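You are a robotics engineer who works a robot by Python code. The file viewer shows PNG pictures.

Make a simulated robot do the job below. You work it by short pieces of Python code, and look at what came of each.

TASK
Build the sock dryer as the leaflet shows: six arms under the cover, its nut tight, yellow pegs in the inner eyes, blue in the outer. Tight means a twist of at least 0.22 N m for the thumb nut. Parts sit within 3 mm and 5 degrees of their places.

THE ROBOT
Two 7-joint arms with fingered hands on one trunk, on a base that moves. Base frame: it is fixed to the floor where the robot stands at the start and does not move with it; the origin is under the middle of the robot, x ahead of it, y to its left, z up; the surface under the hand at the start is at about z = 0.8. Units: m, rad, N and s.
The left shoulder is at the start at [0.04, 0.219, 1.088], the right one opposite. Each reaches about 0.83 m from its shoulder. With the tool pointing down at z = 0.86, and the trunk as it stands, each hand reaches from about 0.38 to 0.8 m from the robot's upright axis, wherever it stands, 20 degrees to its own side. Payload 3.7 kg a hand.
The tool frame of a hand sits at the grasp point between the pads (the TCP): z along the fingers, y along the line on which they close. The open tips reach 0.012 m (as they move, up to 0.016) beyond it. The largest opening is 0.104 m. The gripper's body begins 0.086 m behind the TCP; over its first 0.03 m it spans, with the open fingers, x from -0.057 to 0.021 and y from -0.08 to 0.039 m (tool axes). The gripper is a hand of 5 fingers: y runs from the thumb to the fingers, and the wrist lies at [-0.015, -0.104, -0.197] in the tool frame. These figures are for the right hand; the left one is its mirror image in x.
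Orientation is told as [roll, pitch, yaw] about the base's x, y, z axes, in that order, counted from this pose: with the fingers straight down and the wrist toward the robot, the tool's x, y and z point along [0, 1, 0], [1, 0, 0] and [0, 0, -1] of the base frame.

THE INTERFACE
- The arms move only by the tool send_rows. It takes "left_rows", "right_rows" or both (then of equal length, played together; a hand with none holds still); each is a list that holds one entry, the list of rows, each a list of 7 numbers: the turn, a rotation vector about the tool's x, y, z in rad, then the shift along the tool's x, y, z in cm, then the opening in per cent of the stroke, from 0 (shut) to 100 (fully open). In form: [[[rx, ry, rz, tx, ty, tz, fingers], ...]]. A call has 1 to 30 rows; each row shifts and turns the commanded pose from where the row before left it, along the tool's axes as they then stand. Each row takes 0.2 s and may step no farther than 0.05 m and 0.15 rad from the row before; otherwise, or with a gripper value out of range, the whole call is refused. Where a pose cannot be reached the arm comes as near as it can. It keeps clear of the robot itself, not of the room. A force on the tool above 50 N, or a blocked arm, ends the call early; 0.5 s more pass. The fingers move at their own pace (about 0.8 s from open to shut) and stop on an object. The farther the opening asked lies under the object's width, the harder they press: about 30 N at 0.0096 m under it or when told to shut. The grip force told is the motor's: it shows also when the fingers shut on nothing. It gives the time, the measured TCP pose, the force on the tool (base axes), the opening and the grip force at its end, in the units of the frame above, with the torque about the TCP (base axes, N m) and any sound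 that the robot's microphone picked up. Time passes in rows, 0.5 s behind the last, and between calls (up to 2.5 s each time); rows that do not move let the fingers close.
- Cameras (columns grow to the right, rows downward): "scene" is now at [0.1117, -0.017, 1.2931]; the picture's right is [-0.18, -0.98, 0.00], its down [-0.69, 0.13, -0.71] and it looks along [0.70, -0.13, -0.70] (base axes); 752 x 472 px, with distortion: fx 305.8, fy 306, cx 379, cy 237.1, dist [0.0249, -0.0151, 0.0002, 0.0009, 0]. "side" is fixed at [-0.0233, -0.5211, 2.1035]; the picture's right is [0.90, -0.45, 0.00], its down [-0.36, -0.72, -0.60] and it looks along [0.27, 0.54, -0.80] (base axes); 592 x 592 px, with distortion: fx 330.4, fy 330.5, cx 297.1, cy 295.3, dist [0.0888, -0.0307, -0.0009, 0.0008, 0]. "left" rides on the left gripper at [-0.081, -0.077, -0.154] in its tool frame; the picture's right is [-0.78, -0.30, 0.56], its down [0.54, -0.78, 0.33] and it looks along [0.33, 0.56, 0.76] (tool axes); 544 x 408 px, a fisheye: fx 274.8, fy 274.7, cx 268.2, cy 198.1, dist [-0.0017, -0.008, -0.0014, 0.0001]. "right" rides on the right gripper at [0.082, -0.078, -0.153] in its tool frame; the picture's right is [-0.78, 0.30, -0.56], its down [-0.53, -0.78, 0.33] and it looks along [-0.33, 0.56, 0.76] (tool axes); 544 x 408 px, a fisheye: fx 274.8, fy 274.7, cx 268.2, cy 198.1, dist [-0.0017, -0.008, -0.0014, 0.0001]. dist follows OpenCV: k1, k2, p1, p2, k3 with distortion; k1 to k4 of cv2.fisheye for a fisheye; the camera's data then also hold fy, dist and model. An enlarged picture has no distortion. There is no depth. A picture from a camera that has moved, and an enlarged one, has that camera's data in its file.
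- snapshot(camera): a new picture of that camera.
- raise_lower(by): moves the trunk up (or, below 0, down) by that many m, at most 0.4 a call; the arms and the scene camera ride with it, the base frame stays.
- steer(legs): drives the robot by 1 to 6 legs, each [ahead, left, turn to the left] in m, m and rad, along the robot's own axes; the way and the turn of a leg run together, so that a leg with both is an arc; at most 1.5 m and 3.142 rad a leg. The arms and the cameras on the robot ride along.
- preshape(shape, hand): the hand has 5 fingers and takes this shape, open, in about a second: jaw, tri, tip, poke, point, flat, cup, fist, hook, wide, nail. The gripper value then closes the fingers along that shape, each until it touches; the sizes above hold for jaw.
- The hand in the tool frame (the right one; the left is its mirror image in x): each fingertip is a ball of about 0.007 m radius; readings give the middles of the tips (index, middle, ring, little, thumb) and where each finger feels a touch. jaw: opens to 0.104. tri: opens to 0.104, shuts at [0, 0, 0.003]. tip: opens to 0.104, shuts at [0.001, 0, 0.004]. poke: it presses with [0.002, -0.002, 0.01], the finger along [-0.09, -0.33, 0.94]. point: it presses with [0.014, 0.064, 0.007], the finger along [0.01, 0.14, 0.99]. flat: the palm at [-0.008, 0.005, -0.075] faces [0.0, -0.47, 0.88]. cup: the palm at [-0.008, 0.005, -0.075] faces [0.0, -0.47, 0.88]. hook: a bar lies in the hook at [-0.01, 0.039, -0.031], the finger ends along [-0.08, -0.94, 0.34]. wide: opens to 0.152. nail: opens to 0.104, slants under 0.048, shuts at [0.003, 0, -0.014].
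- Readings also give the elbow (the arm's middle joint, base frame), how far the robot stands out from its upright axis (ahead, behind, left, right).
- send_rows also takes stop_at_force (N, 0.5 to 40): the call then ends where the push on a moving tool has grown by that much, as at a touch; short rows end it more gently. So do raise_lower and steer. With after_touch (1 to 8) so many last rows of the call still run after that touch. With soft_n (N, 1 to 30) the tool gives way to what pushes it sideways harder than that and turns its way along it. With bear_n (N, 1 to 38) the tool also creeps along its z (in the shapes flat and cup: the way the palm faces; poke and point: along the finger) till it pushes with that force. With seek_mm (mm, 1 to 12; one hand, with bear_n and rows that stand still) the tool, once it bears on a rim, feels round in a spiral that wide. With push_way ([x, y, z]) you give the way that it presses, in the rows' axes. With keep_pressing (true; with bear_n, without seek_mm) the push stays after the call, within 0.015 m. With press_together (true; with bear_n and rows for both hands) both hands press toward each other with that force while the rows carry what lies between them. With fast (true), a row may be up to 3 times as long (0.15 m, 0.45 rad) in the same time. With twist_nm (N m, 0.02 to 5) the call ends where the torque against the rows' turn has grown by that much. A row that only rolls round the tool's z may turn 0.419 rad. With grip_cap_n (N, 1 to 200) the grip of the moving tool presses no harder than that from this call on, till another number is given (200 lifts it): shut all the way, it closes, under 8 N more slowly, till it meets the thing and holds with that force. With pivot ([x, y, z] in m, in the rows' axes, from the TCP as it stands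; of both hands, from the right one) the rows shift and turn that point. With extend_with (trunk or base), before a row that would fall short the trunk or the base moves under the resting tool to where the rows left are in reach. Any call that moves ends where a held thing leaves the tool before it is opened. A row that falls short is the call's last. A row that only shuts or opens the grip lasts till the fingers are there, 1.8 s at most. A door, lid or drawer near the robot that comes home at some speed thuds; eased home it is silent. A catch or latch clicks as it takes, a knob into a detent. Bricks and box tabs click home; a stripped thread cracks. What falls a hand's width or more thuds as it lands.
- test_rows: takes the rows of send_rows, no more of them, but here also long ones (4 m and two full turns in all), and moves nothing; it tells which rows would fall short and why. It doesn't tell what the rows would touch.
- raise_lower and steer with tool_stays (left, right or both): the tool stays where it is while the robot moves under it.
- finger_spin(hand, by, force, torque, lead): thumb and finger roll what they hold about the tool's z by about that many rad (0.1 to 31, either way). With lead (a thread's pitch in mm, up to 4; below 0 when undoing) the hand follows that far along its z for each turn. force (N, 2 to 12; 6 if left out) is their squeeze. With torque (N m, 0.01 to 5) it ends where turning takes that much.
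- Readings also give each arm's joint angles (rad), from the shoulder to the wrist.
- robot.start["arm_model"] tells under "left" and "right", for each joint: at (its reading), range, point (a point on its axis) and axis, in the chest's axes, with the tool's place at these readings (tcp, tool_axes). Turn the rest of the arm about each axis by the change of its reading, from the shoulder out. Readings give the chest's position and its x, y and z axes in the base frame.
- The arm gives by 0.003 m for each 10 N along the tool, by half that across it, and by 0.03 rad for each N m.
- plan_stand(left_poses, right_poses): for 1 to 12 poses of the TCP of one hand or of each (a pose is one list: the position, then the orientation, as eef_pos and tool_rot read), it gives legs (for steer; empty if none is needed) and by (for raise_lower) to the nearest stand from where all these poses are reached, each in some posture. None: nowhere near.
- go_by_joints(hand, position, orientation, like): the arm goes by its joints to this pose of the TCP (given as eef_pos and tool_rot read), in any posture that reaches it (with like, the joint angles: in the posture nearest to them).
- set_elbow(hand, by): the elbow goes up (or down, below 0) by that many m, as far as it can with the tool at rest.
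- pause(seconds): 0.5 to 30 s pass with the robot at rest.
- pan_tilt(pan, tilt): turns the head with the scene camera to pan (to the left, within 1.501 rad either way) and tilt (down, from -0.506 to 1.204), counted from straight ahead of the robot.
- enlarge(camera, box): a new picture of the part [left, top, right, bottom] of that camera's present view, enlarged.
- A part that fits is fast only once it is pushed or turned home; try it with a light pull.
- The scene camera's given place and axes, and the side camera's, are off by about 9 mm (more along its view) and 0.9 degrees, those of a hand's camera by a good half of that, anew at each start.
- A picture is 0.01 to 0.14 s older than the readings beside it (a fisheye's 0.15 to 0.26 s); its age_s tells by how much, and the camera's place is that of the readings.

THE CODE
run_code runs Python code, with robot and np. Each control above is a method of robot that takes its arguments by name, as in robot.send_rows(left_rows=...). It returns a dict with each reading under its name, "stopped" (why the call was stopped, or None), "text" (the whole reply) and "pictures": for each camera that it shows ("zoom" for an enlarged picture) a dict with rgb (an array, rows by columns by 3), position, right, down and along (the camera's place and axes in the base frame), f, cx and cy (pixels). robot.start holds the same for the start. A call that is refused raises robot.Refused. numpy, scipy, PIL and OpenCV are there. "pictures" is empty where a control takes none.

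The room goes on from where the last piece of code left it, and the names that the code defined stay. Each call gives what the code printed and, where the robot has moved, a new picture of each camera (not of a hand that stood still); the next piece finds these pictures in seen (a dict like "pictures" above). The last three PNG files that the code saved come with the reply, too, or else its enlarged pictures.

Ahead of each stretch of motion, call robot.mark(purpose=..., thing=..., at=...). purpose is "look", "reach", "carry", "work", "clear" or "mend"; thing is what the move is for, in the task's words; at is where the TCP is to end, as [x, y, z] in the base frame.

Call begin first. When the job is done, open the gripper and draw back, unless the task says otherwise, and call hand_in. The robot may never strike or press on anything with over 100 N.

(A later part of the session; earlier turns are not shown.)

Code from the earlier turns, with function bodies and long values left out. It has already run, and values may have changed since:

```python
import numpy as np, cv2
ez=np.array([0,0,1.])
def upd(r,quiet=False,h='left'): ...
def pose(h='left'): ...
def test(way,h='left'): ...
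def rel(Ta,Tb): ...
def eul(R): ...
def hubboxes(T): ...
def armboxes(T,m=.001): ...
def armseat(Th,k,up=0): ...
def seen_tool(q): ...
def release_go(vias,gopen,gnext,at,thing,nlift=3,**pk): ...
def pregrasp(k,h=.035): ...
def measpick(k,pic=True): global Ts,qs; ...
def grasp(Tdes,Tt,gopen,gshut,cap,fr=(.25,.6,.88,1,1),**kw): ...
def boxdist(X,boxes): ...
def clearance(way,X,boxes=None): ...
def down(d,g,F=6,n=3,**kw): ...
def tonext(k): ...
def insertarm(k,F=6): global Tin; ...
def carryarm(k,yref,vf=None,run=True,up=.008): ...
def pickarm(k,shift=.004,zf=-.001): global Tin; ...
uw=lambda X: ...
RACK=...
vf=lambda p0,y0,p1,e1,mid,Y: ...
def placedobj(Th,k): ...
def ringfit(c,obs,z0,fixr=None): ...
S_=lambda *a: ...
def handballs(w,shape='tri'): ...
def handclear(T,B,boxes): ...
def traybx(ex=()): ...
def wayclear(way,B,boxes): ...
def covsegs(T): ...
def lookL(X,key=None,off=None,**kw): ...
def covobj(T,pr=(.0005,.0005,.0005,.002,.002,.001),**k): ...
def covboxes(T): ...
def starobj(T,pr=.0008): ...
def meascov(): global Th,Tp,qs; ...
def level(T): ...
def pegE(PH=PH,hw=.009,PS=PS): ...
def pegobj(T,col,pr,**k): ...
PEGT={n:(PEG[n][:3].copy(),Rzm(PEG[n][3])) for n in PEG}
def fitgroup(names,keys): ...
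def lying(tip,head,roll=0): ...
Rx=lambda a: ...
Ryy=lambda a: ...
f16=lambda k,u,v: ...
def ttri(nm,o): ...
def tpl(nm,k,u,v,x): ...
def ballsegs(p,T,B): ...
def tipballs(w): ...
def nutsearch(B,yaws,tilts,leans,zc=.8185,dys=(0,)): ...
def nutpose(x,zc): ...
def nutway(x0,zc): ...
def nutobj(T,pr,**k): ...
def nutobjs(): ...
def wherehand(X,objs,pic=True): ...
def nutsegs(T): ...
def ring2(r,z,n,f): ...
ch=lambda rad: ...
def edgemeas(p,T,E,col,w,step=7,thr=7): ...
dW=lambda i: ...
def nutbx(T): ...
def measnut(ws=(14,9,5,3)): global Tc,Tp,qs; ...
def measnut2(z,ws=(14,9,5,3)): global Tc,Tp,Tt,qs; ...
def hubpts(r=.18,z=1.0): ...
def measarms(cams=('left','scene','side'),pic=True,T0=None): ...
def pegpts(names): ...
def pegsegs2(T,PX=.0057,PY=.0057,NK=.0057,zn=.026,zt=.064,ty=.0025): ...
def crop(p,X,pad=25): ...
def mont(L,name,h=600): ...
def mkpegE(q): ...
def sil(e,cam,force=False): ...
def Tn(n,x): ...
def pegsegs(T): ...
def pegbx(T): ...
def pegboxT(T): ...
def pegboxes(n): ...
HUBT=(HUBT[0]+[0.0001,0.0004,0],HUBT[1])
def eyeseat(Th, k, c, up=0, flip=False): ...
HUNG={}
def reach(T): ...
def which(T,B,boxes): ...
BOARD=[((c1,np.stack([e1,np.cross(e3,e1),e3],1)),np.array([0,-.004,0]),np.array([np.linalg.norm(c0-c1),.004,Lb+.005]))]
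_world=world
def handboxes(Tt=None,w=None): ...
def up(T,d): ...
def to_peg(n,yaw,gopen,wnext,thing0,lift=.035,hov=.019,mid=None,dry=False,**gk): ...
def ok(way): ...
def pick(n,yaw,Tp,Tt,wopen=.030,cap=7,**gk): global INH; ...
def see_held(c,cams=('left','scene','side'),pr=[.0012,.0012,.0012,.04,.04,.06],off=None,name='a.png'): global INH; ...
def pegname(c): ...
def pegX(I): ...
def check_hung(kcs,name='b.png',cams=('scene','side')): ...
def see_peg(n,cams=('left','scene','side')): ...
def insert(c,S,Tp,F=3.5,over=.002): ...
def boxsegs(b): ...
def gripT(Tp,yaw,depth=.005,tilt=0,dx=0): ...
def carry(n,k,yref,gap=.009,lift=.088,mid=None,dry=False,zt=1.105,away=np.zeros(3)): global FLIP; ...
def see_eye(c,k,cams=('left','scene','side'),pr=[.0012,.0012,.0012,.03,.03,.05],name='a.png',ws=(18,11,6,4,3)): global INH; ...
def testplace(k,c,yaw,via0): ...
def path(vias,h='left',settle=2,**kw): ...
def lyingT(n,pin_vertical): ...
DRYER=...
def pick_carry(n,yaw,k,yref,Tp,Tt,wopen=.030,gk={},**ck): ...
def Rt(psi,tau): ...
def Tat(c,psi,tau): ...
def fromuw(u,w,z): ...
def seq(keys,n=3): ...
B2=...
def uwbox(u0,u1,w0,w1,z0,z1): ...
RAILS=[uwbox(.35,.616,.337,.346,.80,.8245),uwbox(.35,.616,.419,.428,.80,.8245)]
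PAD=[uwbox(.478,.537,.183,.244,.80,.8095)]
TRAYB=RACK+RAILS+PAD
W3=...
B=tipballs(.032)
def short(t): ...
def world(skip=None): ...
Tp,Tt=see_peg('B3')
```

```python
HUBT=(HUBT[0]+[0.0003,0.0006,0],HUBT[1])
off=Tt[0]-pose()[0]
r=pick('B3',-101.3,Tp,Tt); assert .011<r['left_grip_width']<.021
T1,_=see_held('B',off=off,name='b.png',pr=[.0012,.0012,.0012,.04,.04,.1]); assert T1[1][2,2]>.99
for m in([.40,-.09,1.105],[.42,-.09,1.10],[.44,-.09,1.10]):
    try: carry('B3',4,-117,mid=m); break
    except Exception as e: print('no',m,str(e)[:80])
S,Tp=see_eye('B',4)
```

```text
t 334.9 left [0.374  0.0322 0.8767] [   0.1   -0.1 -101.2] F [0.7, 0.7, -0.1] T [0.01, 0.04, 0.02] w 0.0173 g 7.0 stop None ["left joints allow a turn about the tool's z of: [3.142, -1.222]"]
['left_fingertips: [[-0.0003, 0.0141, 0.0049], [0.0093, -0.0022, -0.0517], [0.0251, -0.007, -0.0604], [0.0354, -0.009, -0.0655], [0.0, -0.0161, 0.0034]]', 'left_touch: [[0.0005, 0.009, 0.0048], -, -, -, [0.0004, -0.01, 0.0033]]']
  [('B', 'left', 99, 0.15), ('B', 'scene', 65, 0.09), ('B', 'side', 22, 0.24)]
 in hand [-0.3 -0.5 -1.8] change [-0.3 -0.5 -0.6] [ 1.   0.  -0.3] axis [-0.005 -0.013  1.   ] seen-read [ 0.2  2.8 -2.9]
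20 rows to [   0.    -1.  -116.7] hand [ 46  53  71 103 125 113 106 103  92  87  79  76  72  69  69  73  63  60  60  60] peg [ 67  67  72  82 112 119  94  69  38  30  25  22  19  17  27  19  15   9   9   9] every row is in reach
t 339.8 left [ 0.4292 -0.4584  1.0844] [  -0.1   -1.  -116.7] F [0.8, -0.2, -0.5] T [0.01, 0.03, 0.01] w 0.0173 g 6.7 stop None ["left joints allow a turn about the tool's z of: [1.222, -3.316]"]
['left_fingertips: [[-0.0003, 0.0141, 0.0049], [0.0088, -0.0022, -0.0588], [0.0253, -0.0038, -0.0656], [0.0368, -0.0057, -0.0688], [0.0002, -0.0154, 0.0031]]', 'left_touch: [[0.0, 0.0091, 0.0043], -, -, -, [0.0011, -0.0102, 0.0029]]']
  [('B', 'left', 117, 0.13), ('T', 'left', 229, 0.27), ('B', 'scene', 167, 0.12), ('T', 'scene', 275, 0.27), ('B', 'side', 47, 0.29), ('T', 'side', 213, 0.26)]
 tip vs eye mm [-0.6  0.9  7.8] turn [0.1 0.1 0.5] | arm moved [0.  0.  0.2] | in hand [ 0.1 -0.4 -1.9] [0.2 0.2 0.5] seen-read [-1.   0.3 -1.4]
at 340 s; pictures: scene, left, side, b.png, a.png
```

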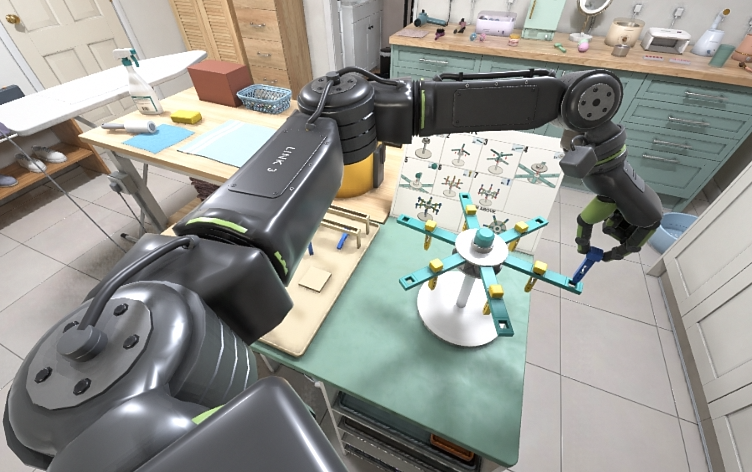

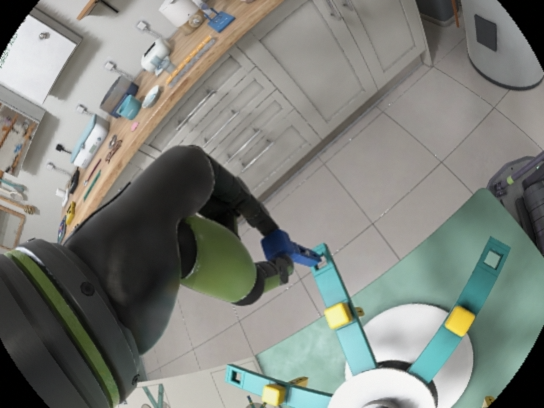

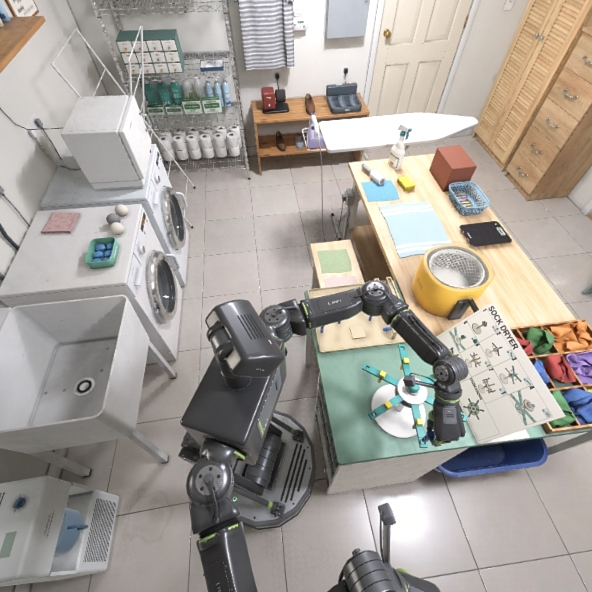

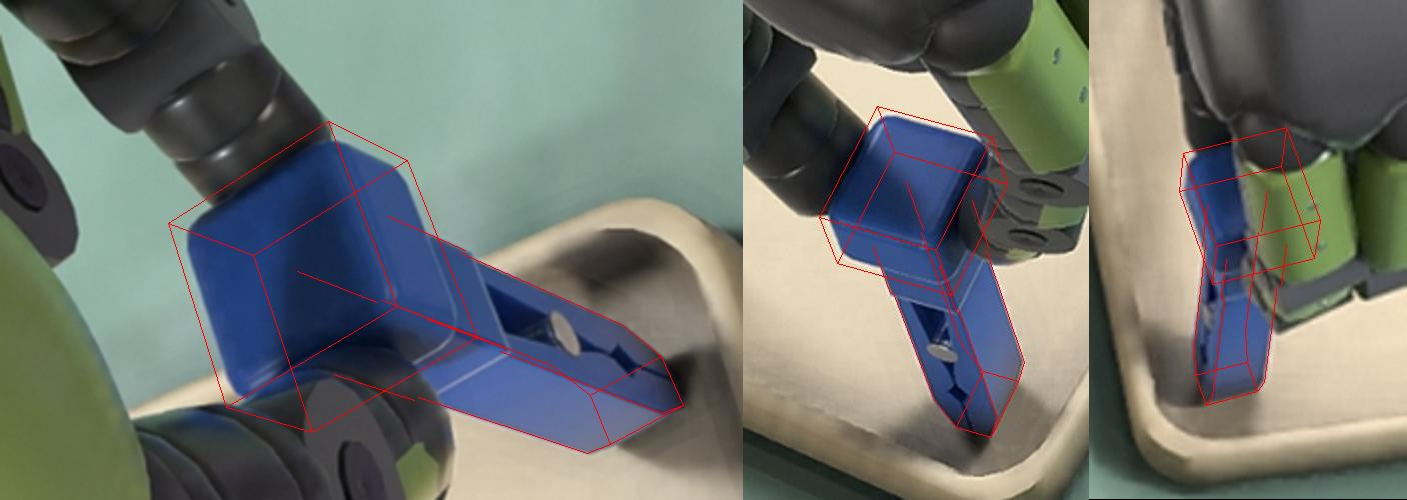

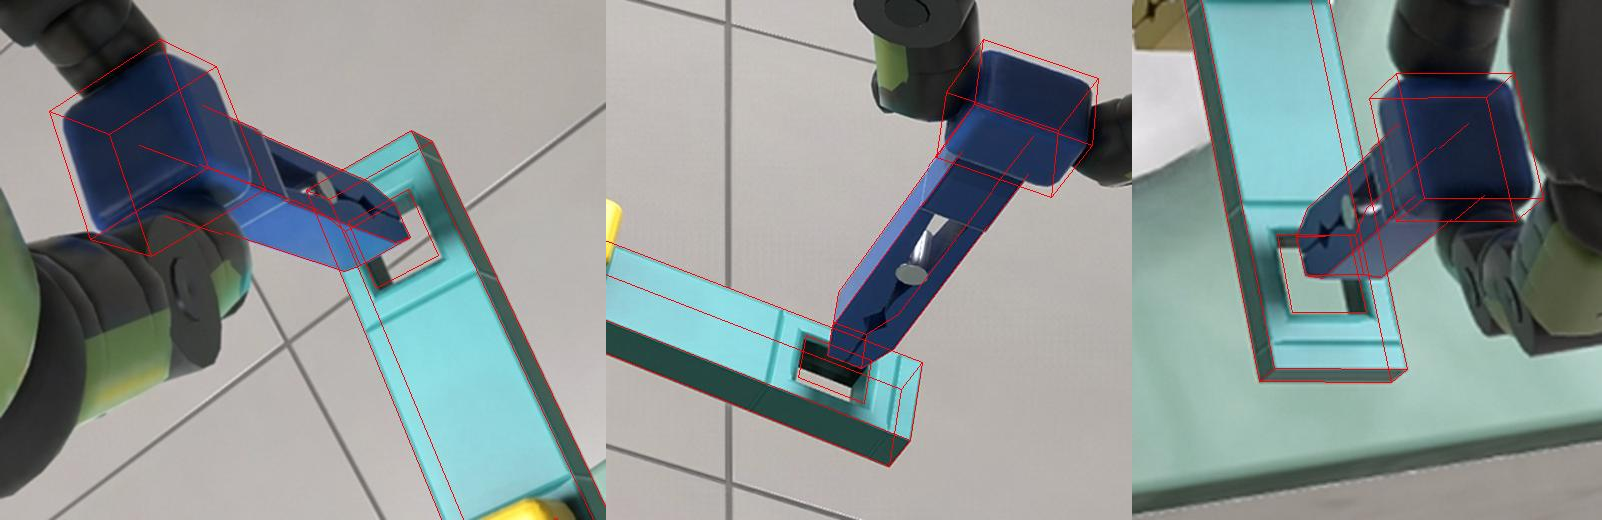

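```python
r=insert('B',S,Tp,F=3.2,over=.0015)
S,Tp=see_eye('B',4)
HUNG[(4,'B')]='B3'
print(eul(PEGT['B2'][1]),which(gripT(PEGT['B2'],-118),tipballs(.030),world('B2')))
to_peg('B2',-118,.030,.030,'blue peg',lift=.045,hov=.022,dry=True)
```

```text
t 343.6 left [ 0.4303 -0.4585  1.0176] [  -0.1   -1.  -117.2] F [0.3, -0.4, 0.9] T [0.04, 0.01, 0.01] w 0.0173 g 7.3 stop stopped in row 14 (left hand): the force on the tool changed by as much as was asked; the commanded pose now lies on the row's line, as far along as the tool got ["left joints allow a turn about the tool's z of: [1.222, -3.491]", "stopped in row 14 (left hand): the force on the tool changed by as much as was asked; the commanded pose now lies on the row's line, as far along as the tool got"]
 above seat by mm 1.3
['left_fingertips: [[-0.0003, 0.0141, 0.0049], [0.0088, -0.0022, -0.0588], [0.0253, -0.0038, -0.0656], [0.0368, -0.0057, -0.0688], [-0.0005, -0.0153, 0.0017]]', 'left_touch: [[0.0007, 0.0093, 0.0041], -, -, -, [-0.0013, -0.0112, 0.0046]]']
  [('B', 'left', 87, 0.23), ('T', 'left', 167, 0.72), ('B', 'scene', 98, 0.23), ('T', 'scene', 240, 0.27), ('B', 'side', 38, 0.23), ('T', 'side', 175, 0.39)]
 tip vs eye mm [ -0.8   0.8 -59.3] turn [ 0.2  1.4 -0.3] | arm moved [ 0.2 -0.1  0.2] | in hand [-0.1 -0.4 -2.2] [ 0.   1.1 -0.2] seen-read [-0.7 -0.5 -2.2]
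[ 0. -0. 62.] (55, 'ball', 59, 'box', [0.5, 0.12, 0.87])
21 rows; clear [  4  10  27  37  39  39  39  40  47  58  64  80 104 132 102  79  50  21  13  13  13] every row is in reach
at 344 s; pictures: scene, left, side, a.png
```

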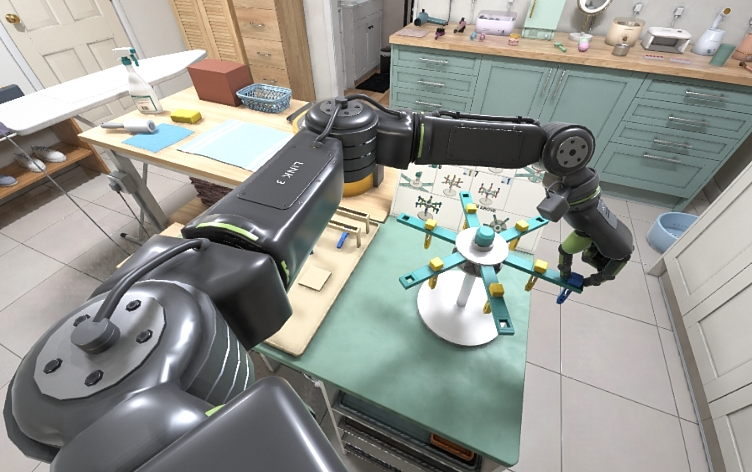

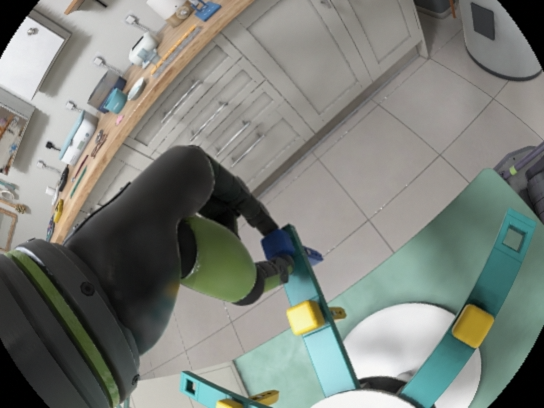

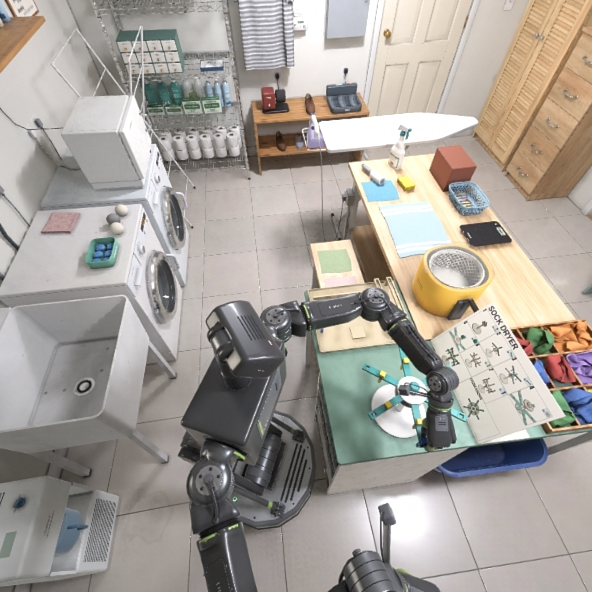

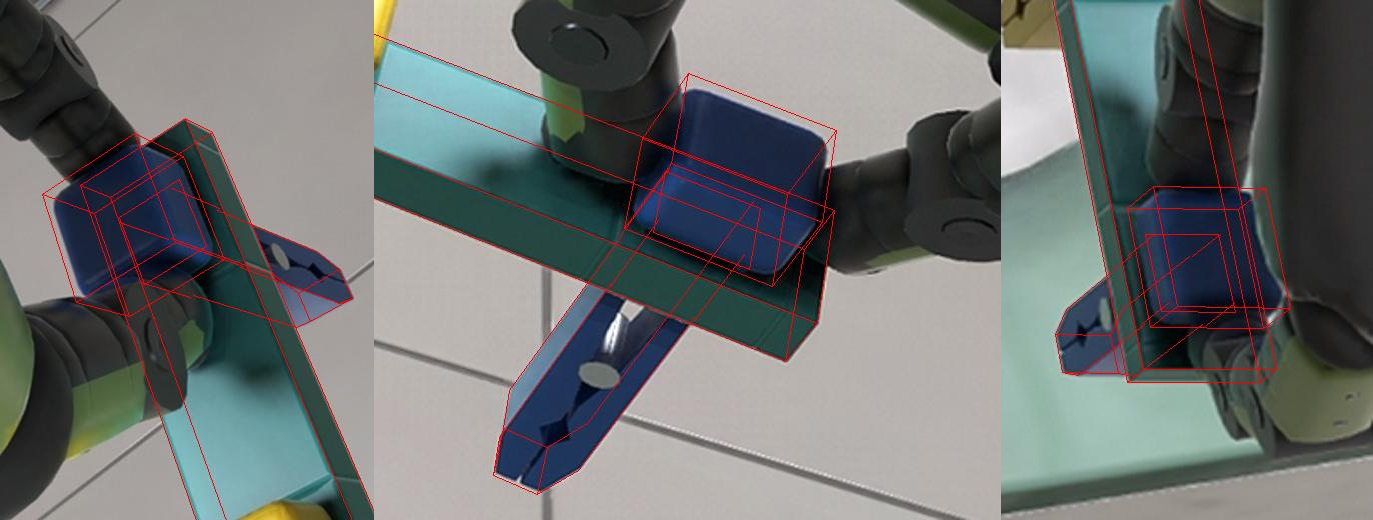

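```python
to_peg('B2',-118,.030,.030,'blue peg',lift=.045,hov=.022)
check_hung([(4,'B')],name='c.png')
Tp,Tt=see_peg('B2')
```

```text
21 rows; clear [  4  10  27  37  39  39  39  40  47  58  64  80 104 132 102  79  50  21  13  13  13] every row is in reach
t 349.3 left [0.4092 0.1114 0.8949] [   0.2   -0.1 -118. ] F [-0.6, 0.4, 1.1] T [-0.03, 0.0, 0.03] w 0.0302 g 0.0 stop None ["left joints allow a turn about the tool's z of: [2.094, -1.222]"]
 hung 4 B head bottom vs seat mm [0.5 0.2 0.1] turn [-0.1  0.  -0.3] arm moved [-0.2 -0.1  0. ]
  [('B', 'left', 111, 0.21), ('B', 'scene', 71, 0.14), ('B', 'side', 21, 0.27)]
 peg moved [ 0.1 -0.3  0. ] [0.  0.  0.3] seen-read [ 0.1  2.4 -2.3] peg in tool [ 0.8  0.5 16. ]
at 349 s; pictures: scene, left, side, c.png, a.png
```

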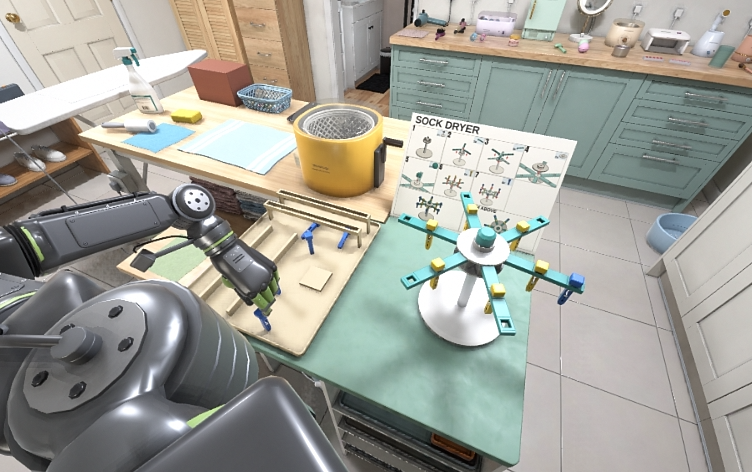

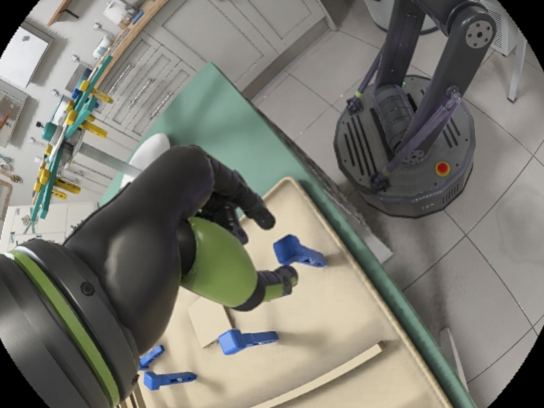

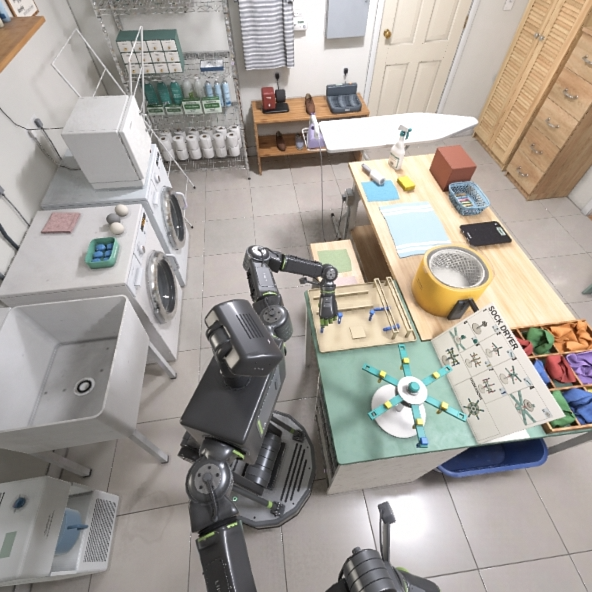

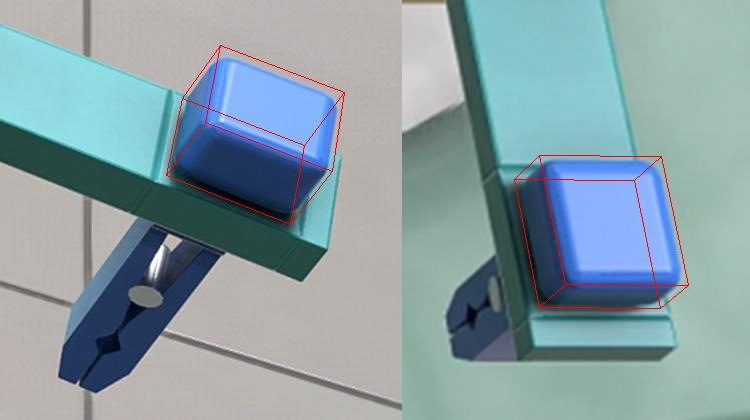

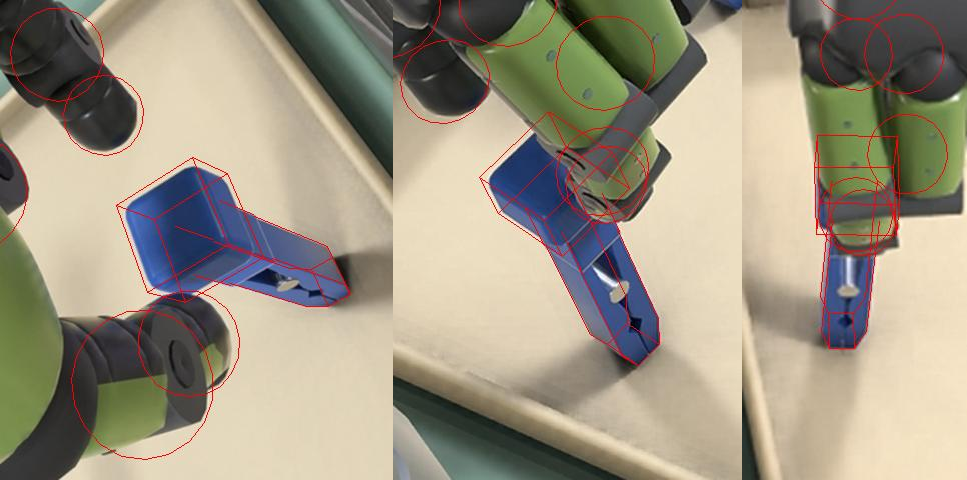

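```python
off=Tt[0]-pose()[0]
r=pick('B2',-117.8,Tp,Tt); assert .011<r['left_grip_width']<.021
T1,_=see_held('B',off=off,name='b.png',pr=[.0012,.0012,.0012,.04,.04,.1]); assert T1[1][2,2]>.99
done=False
for m in([.40,-.09,1.10],[.42,-.11,1.10],[.43,-.16,1.11]):
    try: carry('B2',3,-87,mid=m); done=True; break
    except Exception as e: print('no',m,str(e)[:80])
if done: S,Tp=see_eye('B',3)
```

```text
t 351.5 left [0.4094 0.1098 0.8776] [  -0.1    0.4 -117.9] F [-0.8, -0.4, 0.1] T [0.03, 0.03, 0.05] w 0.016 g 7.1 stop None ["left joints allow a turn about the tool's z of: [2.094, -1.222]"]
['left_fingertips: [[-0.0008, 0.0143, 0.0036], [0.0093, -0.0036, -0.0493], [0.0255, -0.0066, -0.0567], [0.0358, -0.0085, -0.0636], [-0.0008, -0.0138, 0.0027]]', 'left_touch: [[-0.0013, 0.0098, 0.0038], -, -, -, [-0.0001, -0.0092, 0.003]]']
  [('B', 'left', 91, 0.28), ('B', 'scene', 50, 0.26), ('B', 'side', 10, 0.21)]
 in hand [-0.3 -0.  -1.4] change [-0.3 -0.  -0.2] [ 0.2 -1.   0.2] axis [-0.008 -0.021  1.   ] seen-read [-0.1  2.  -3.2]
18 rows to [  0.2  -1.1 -87.4] hand [ 61  68  81 105 130 152 131 112 102  91  88  88  91  81  73  68  68  68] peg [ 69  70  75  80  99 129 138 106  75  46  30  31  53  33  15   9   9   9] every row is in reach
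t 355.8 left [ 0.3428 -0.3241  1.088 ] [  0.3  -1.3 -87.2] F [-0.2, 0.5, 0.4] T [-0.01, -0.02, 0.02] w 0.0148 g 6.2 stop None ["left joints allow a turn about the tool's z of: [3.491, -2.967]"]
['left_fingertips: [[-0.0008, 0.0143, 0.0036], [0.009, -0.0027, -0.059], [0.0249, -0.0051, -0.0643], [0.0376, -0.0061, -0.0702], [-0.0008, -0.0138, 0.0027]]', 'left_touch: [[-0.0005, 0.0097, 0.0042], -, -, -, [0.0, -0.0093, 0.0024]]']
  [('B', 'left', 101, 1.11), ('T', 'left', 206, 0.61), ('B', 'scene', 144, 0.16), ('T', 'scene', 255, 0.46), ('B', 'side', 25, 0.91), ('T', 'side', 76, 0.26)]
 tip vs eye mm [ 1.1  0.3 11.2] turn [-0.1 -0.  -0.9] | arm moved [0.1 0.4 0. ] | in hand [-1.  -1.1 -3.3] [-0.2 -0.6 -0.9] seen-read [ 0.3 -1.8 -3.1]
at 356 s; pictures: scene, left, side, b.png, a.png
```

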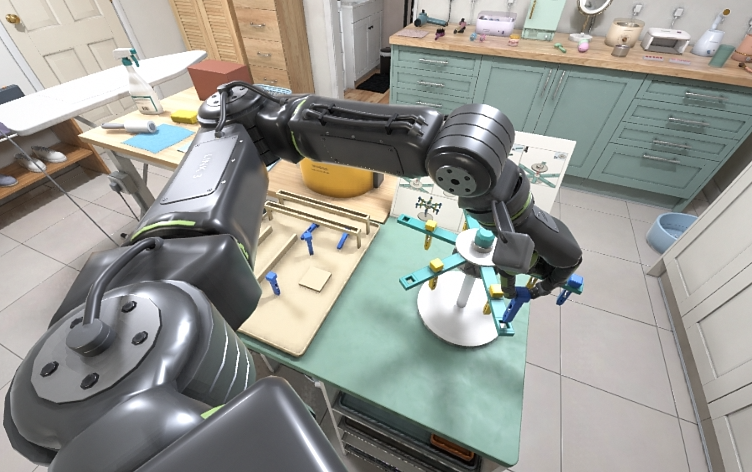

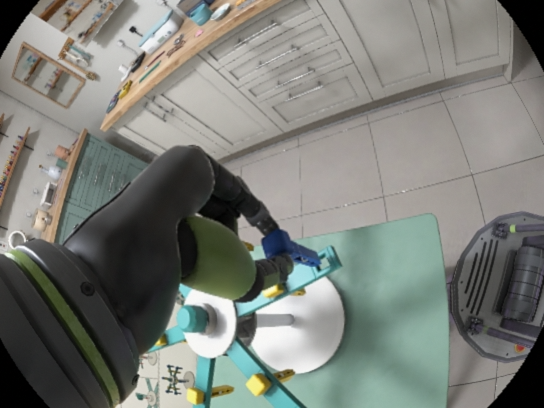

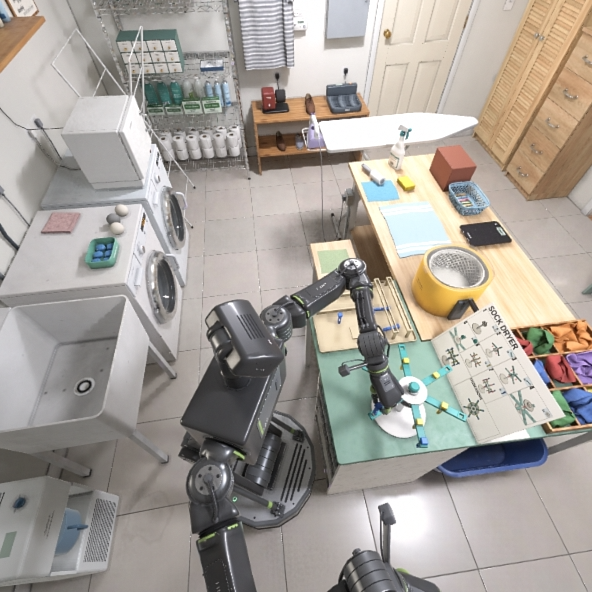

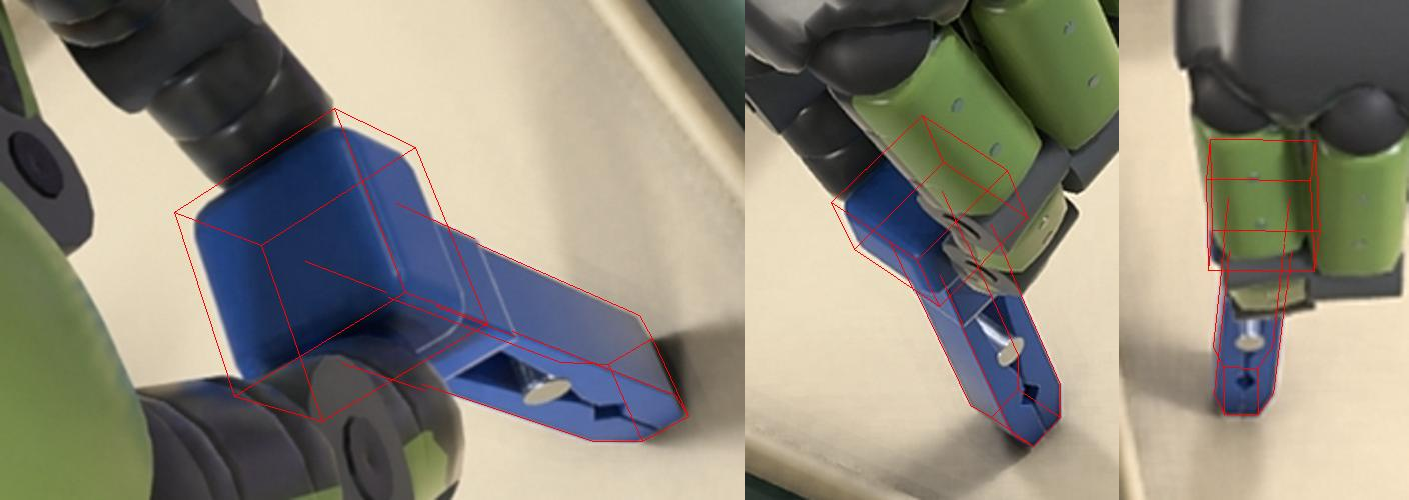

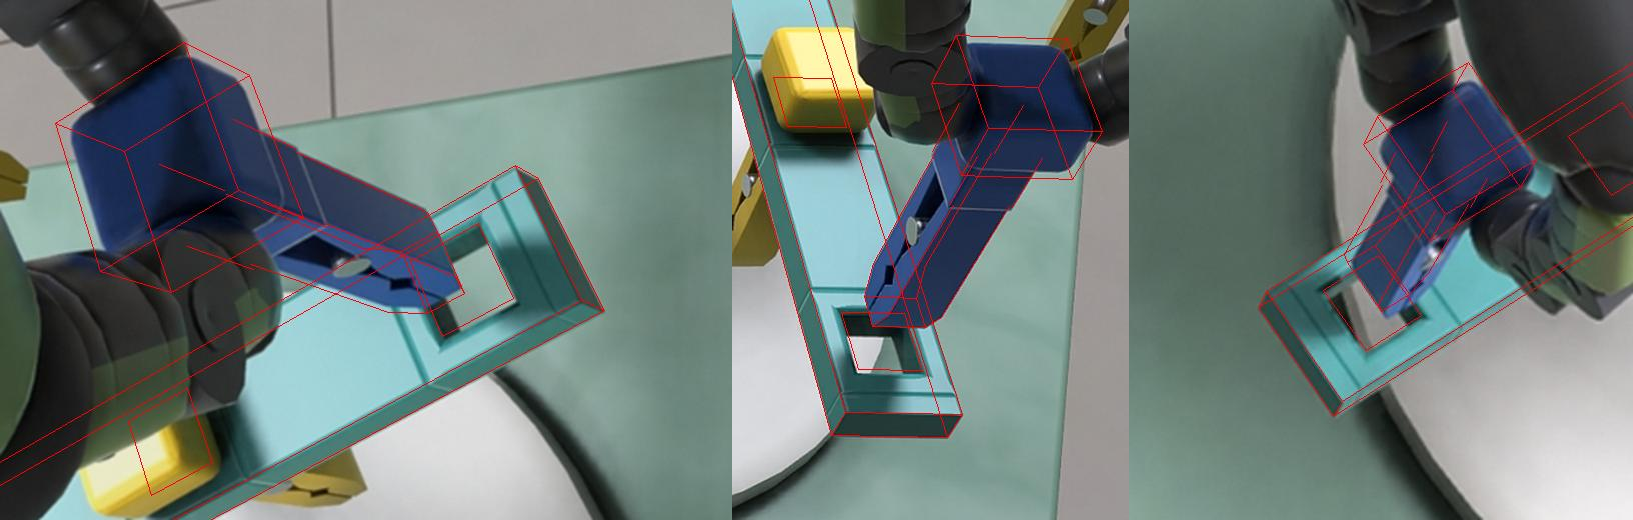

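```python
r=upd(robot.pause(seconds=0.5))
S,Tp=see_eye('B',3,name='b.png')
D=rel(S,Tp); assert np.linalg.norm(D[0][:2])<.005
r=insert('B',S,Tp,F=3.2,over=.0015)
S,Tp=see_eye('B',3)
```

```text
t 356.3 left [ 0.3428 -0.3241  1.0879] [  0.3  -1.3 -87.2] F [0.2, -0.6, -0.5] T [0.0, 0.01, 0.04] w 0.0148 g 6.4 stop None []
  [('B', 'left', 104, 0.34), ('T', 'left', 204, 0.39), ('B', 'scene', 143, 0.18), ('T', 'scene', 258, 0.55), ('B', 'side', 37, 1.91), ('T', 'side', 76, 0.24)]
 tip vs eye mm [ 1.   0.1 11. ] turn [-0.3  0.1 -0.8] | arm moved [-0.1  0.5  0.1] | in hand [-0.8 -0.7 -3. ] [0.1 0.4 0. ] seen-read [ 0.  -1.1 -2.6]
t 360.3 left [ 0.3426 -0.3262  1.0166] [ -0.4  -1.4 -86.7] F [0.3, 0.0, 1.6] T [0.02, 0.01, 0.01] w 0.0149 g 6.9 stop stopped in row 14 (left hand): the force on the tool changed by as much as was asked; the commanded pose now lies on the row's line, as far along as the tool got ["left joints allow a turn about the tool's z of: [3.665, -2.094]", "stopped in row 14 (left hand): the force on the tool changed by as much as was asked; the commanded pose now lies on the row's line, as far along as the tool got"]
 above seat by mm 0.0
['left_fingertips: [[-0.0008, 0.0143, 0.0036], [0.009, -0.0027, -0.059], [0.0262, -0.004, -0.0653], [0.0376, -0.0061, -0.0702], [-0.001, -0.0136, 0.0033]]', 'left_touch: [[-0.0016, 0.0101, 0.0039], -, -, -, [-0.001, -0.0087, 0.0026]]']
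  [('B', 'left', 90, 0.25), ('T', 'left', 60, 0.31), ('B', 'scene', 94, 0.13), ('T', 'scene', 62, 0.59), ('B', 'side', 36, 0.46), ('T', 'side', 45, 0.28)]
 tip vs eye mm [ -0.3   0.3 -59.5] turn [-0.1  0.1  0.3] | arm moved [-0.2  0.5  0.1] | in hand [-0.4  0.1 -1.8] [-0.5  0.   0.7] seen-read [-0.3  0.5 -0.8]
at 360 s; pictures: scene, left, side, b.png, a.png
```

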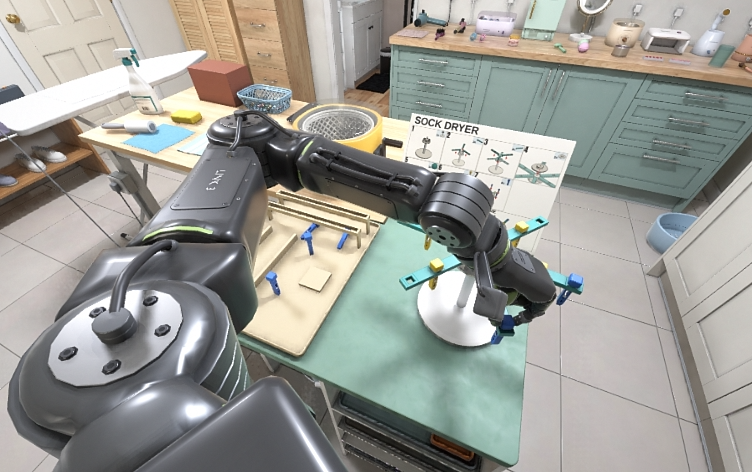

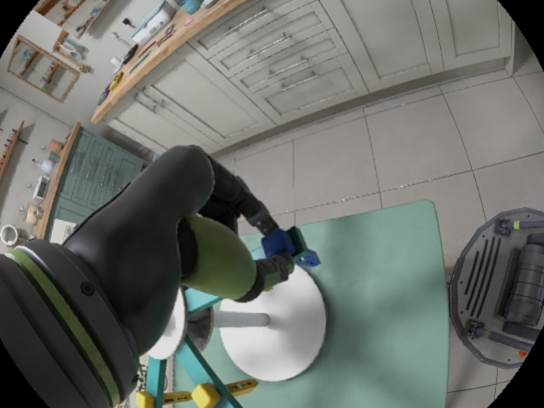

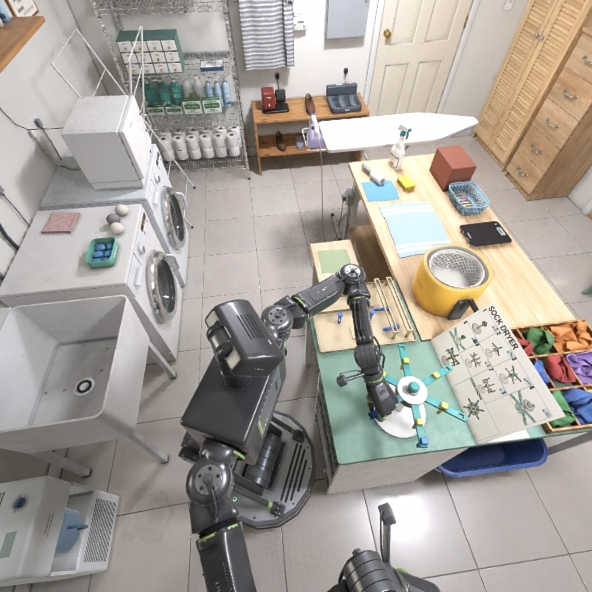

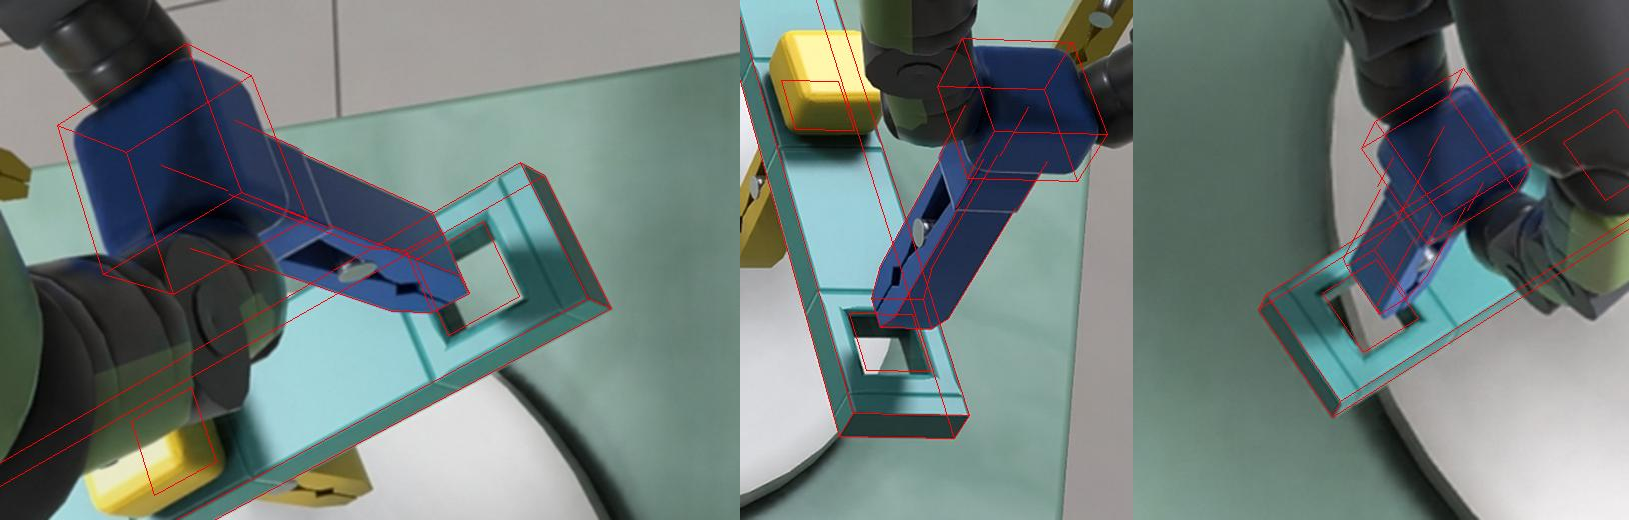

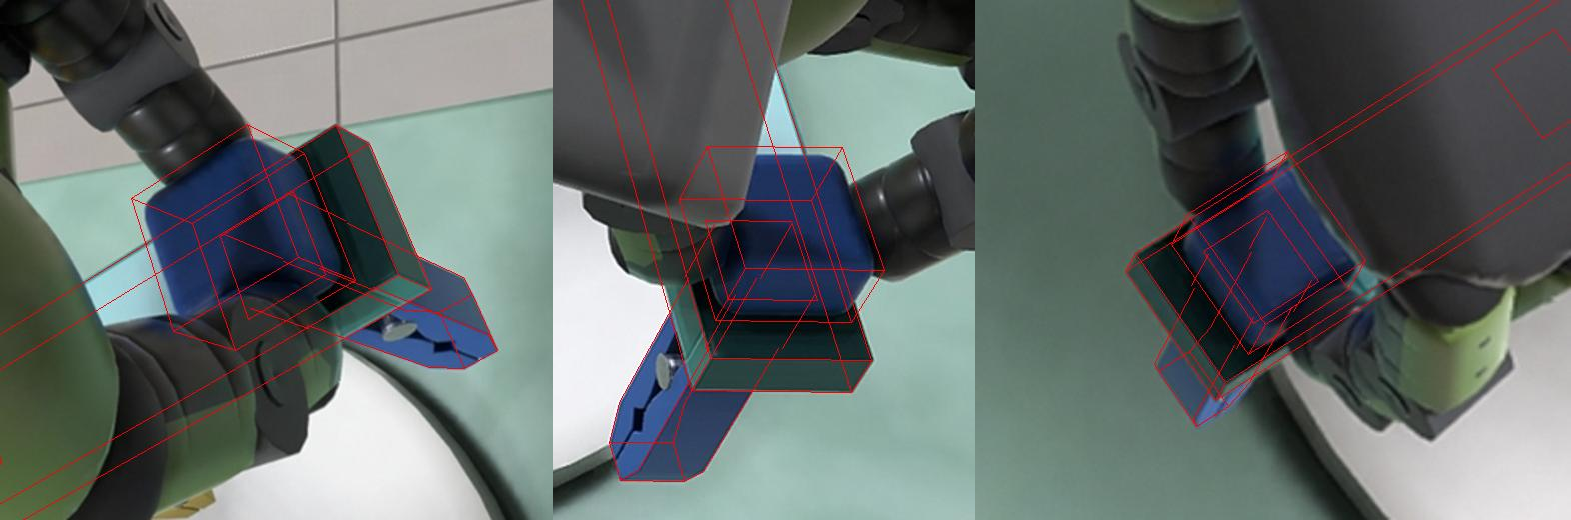

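```python
HUNG[(3,'B')]='B2'
print(testplace(0,'B',-87,(PEGT['B1'][0],-111)),testplace(5,'B',33,(PEGT['B4'][0],-63)))
to_peg('B1',-110.7,.030,.030,'blue peg',lift=.045,hov=.022,dry=True)
to_peg('B1',-110.7,.030,.030,'blue peg',lift=.045,hov=.022)
check_hung([(3,'B')],name='c.png')
Tp,Tt=see_peg('B1')
```

```text
('every row is in reach', (5, 'ball', 0, 'box', [0.6, -0.31, 1.0])) ('every row is in reach', (5, 'ball', 0, 'box', [0.55, -0.4, 1.0]))
19 rows; clear [  5  10  27  39  54  53  56  60  73  93 117 127  98  77  49  21  13  13  13] every row is in reach
19 rows; clear [  5  10  27  39  54  53  56  60  73  93 117 127  98  77  49  21  13  13  13] every row is in reach
t 366.1 left [0.5027 0.1189 0.8976] [   0.2    0.  -110.5] F [0.3, -0.3, -0.2] T [0.02, -0.01, 0.02] w 0.0307 g 0.1 stop None ["left joints allow a turn about the tool's z of: [1.745, -1.222]"]
 hung 3 B head bottom vs seat mm [ 0.3 -0.  -0.2] turn [ 0.  -0.1  0.5] arm moved [-0.   0.4 -0. ]
  [('B', 'left', 102, 0.33), ('B', 'scene', 105, 0.24), ('B', 'side', 33, 0.19)]
 peg moved [-0.  -0.1 -0.1] [0.  0.  1.2] seen-read [ 0.6  2.5 -1. ] peg in tool [ 0.8  1.8 20. ]
at 366 s; pictures: scene, left, side, c.png, a.png
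```

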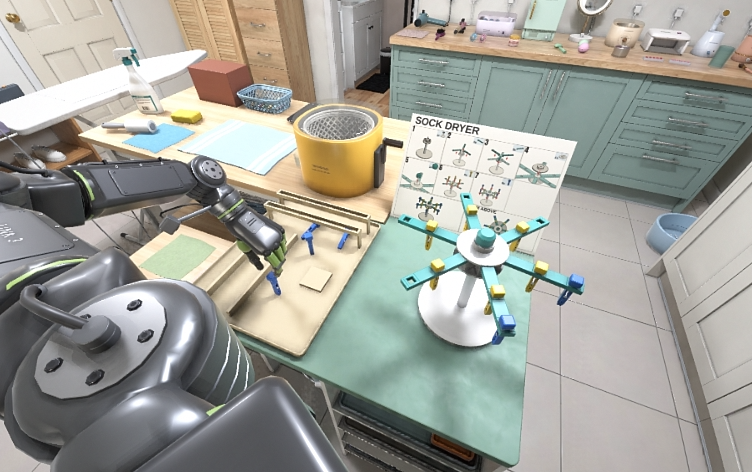

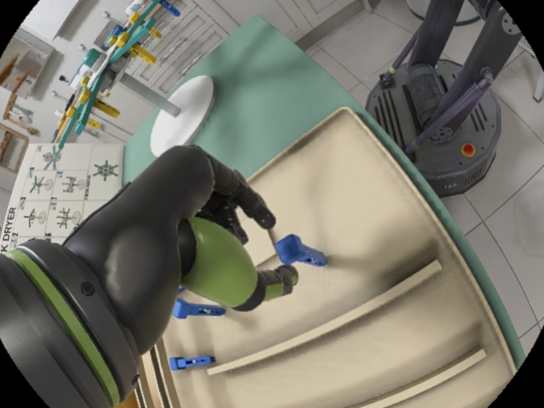

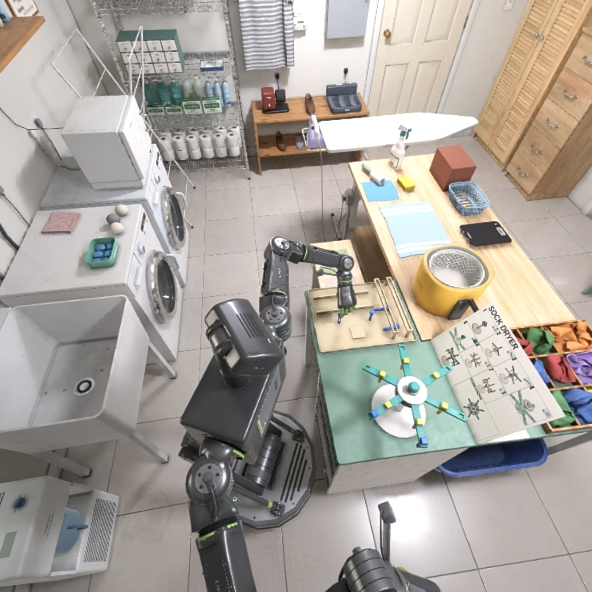

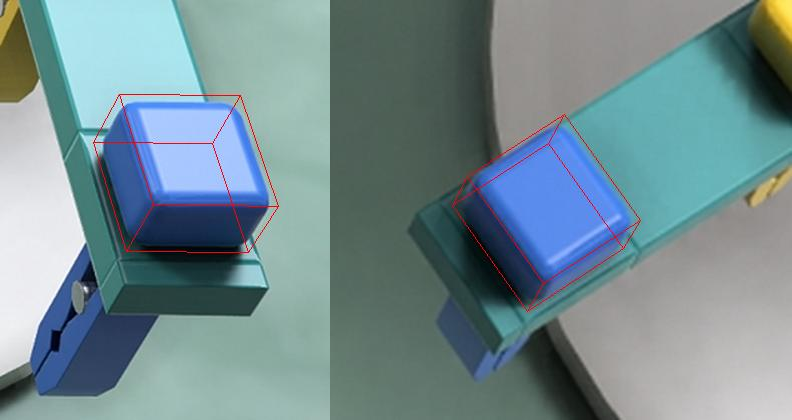

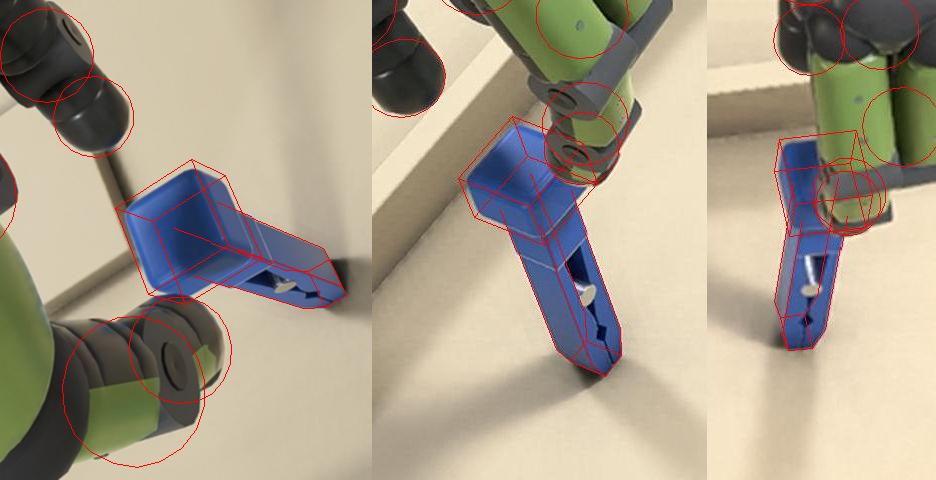

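```python
S,Tp=pick_carry('B1',-110,0,-87,Tp,Tt)
```

```text
t 368.7 left [0.503  0.1176 0.8779] [   0.1    0.  -110.3] F [0.7, 0.3, -0.2] T [-0.05, -0.03, 0.0] w 0.0161 g 6.8 stop None ["left joints allow a turn about the tool's z of: [1.745, -1.222]"]
['left_fingertips: [[0.0001, 0.0146, 0.0042], [0.0082, -0.0032, -0.0529], [0.0257, -0.0072, -0.0598], [0.0351, -0.0084, -0.0671], [0.0, -0.0141, 0.0034]]', 'left_touch: [[0.0005, 0.0113, 0.0033], -, -, -, [0.001, -0.0078, 0.003]]']
  [('B', 'left', 90, 0.16), ('B', 'scene', 72, 0.23), ('B', 'side', 19, 0.09)]
 in hand [ 0.9  0.8 -2.3] change [ 0.9  0.8 -1.1] [ 0.3 -1.6  0.5] axis [-0.006 -0.026  1.   ] seen-read [-0.3  2.5 -3.2]
19 rows to [  0.4  -1.6 -88. ] hand [ 61  74 102 136 143 150 142 121 106 100  92  91  92  91  81  73  67  67  67] peg [ 44  47  65  90 108 112 124 122  93  67  43  33  37  58  32  15   9   9   9] every row is in reach
t 373.3 left [ 0.66   -0.3102  1.0829] [  0.3  -1.4 -87.9] F [-0.1, 0.0, 0.1] T [0.03, -0.03, -0.01] w 0.0161 g 6.9 stop None ["left joints allow a turn about the tool's z of: [0.524, -2.793]"]
['left_fingertips: [[0.0001, 0.0146, 0.0042], [0.0077, -0.0016, -0.0589], [0.0252, -0.005, -0.065], [0.0362, -0.005, -0.0699], [0.0, -0.0141, 0.0034]]', 'left_touch: [[0.0, 0.011, 0.0044], -, -, -, [0.0009, -0.0082, 0.0036]]']
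  [('B', 'left', 110, 0.23), ('T', 'left', 183, 0.26), ('B', 'scene', 115, 0.44), ('T', 'scene', 112, 0.45), ('B', 'side', 67, 0.19), ('T', 'side', 115, 0.16)]
 tip vs eye mm [-0.7 -0.2  5.4] turn [ 0.2 -0.6 -0.2] | arm moved [1.  0.7 0.3] | in hand [ 0.7  0.5 -2.9] [ 0.1 -0.6 -0.6] seen-read [-0.8 -0.2 -3. ]
at 373 s; pictures: scene, left, side, b.png, a.png
```

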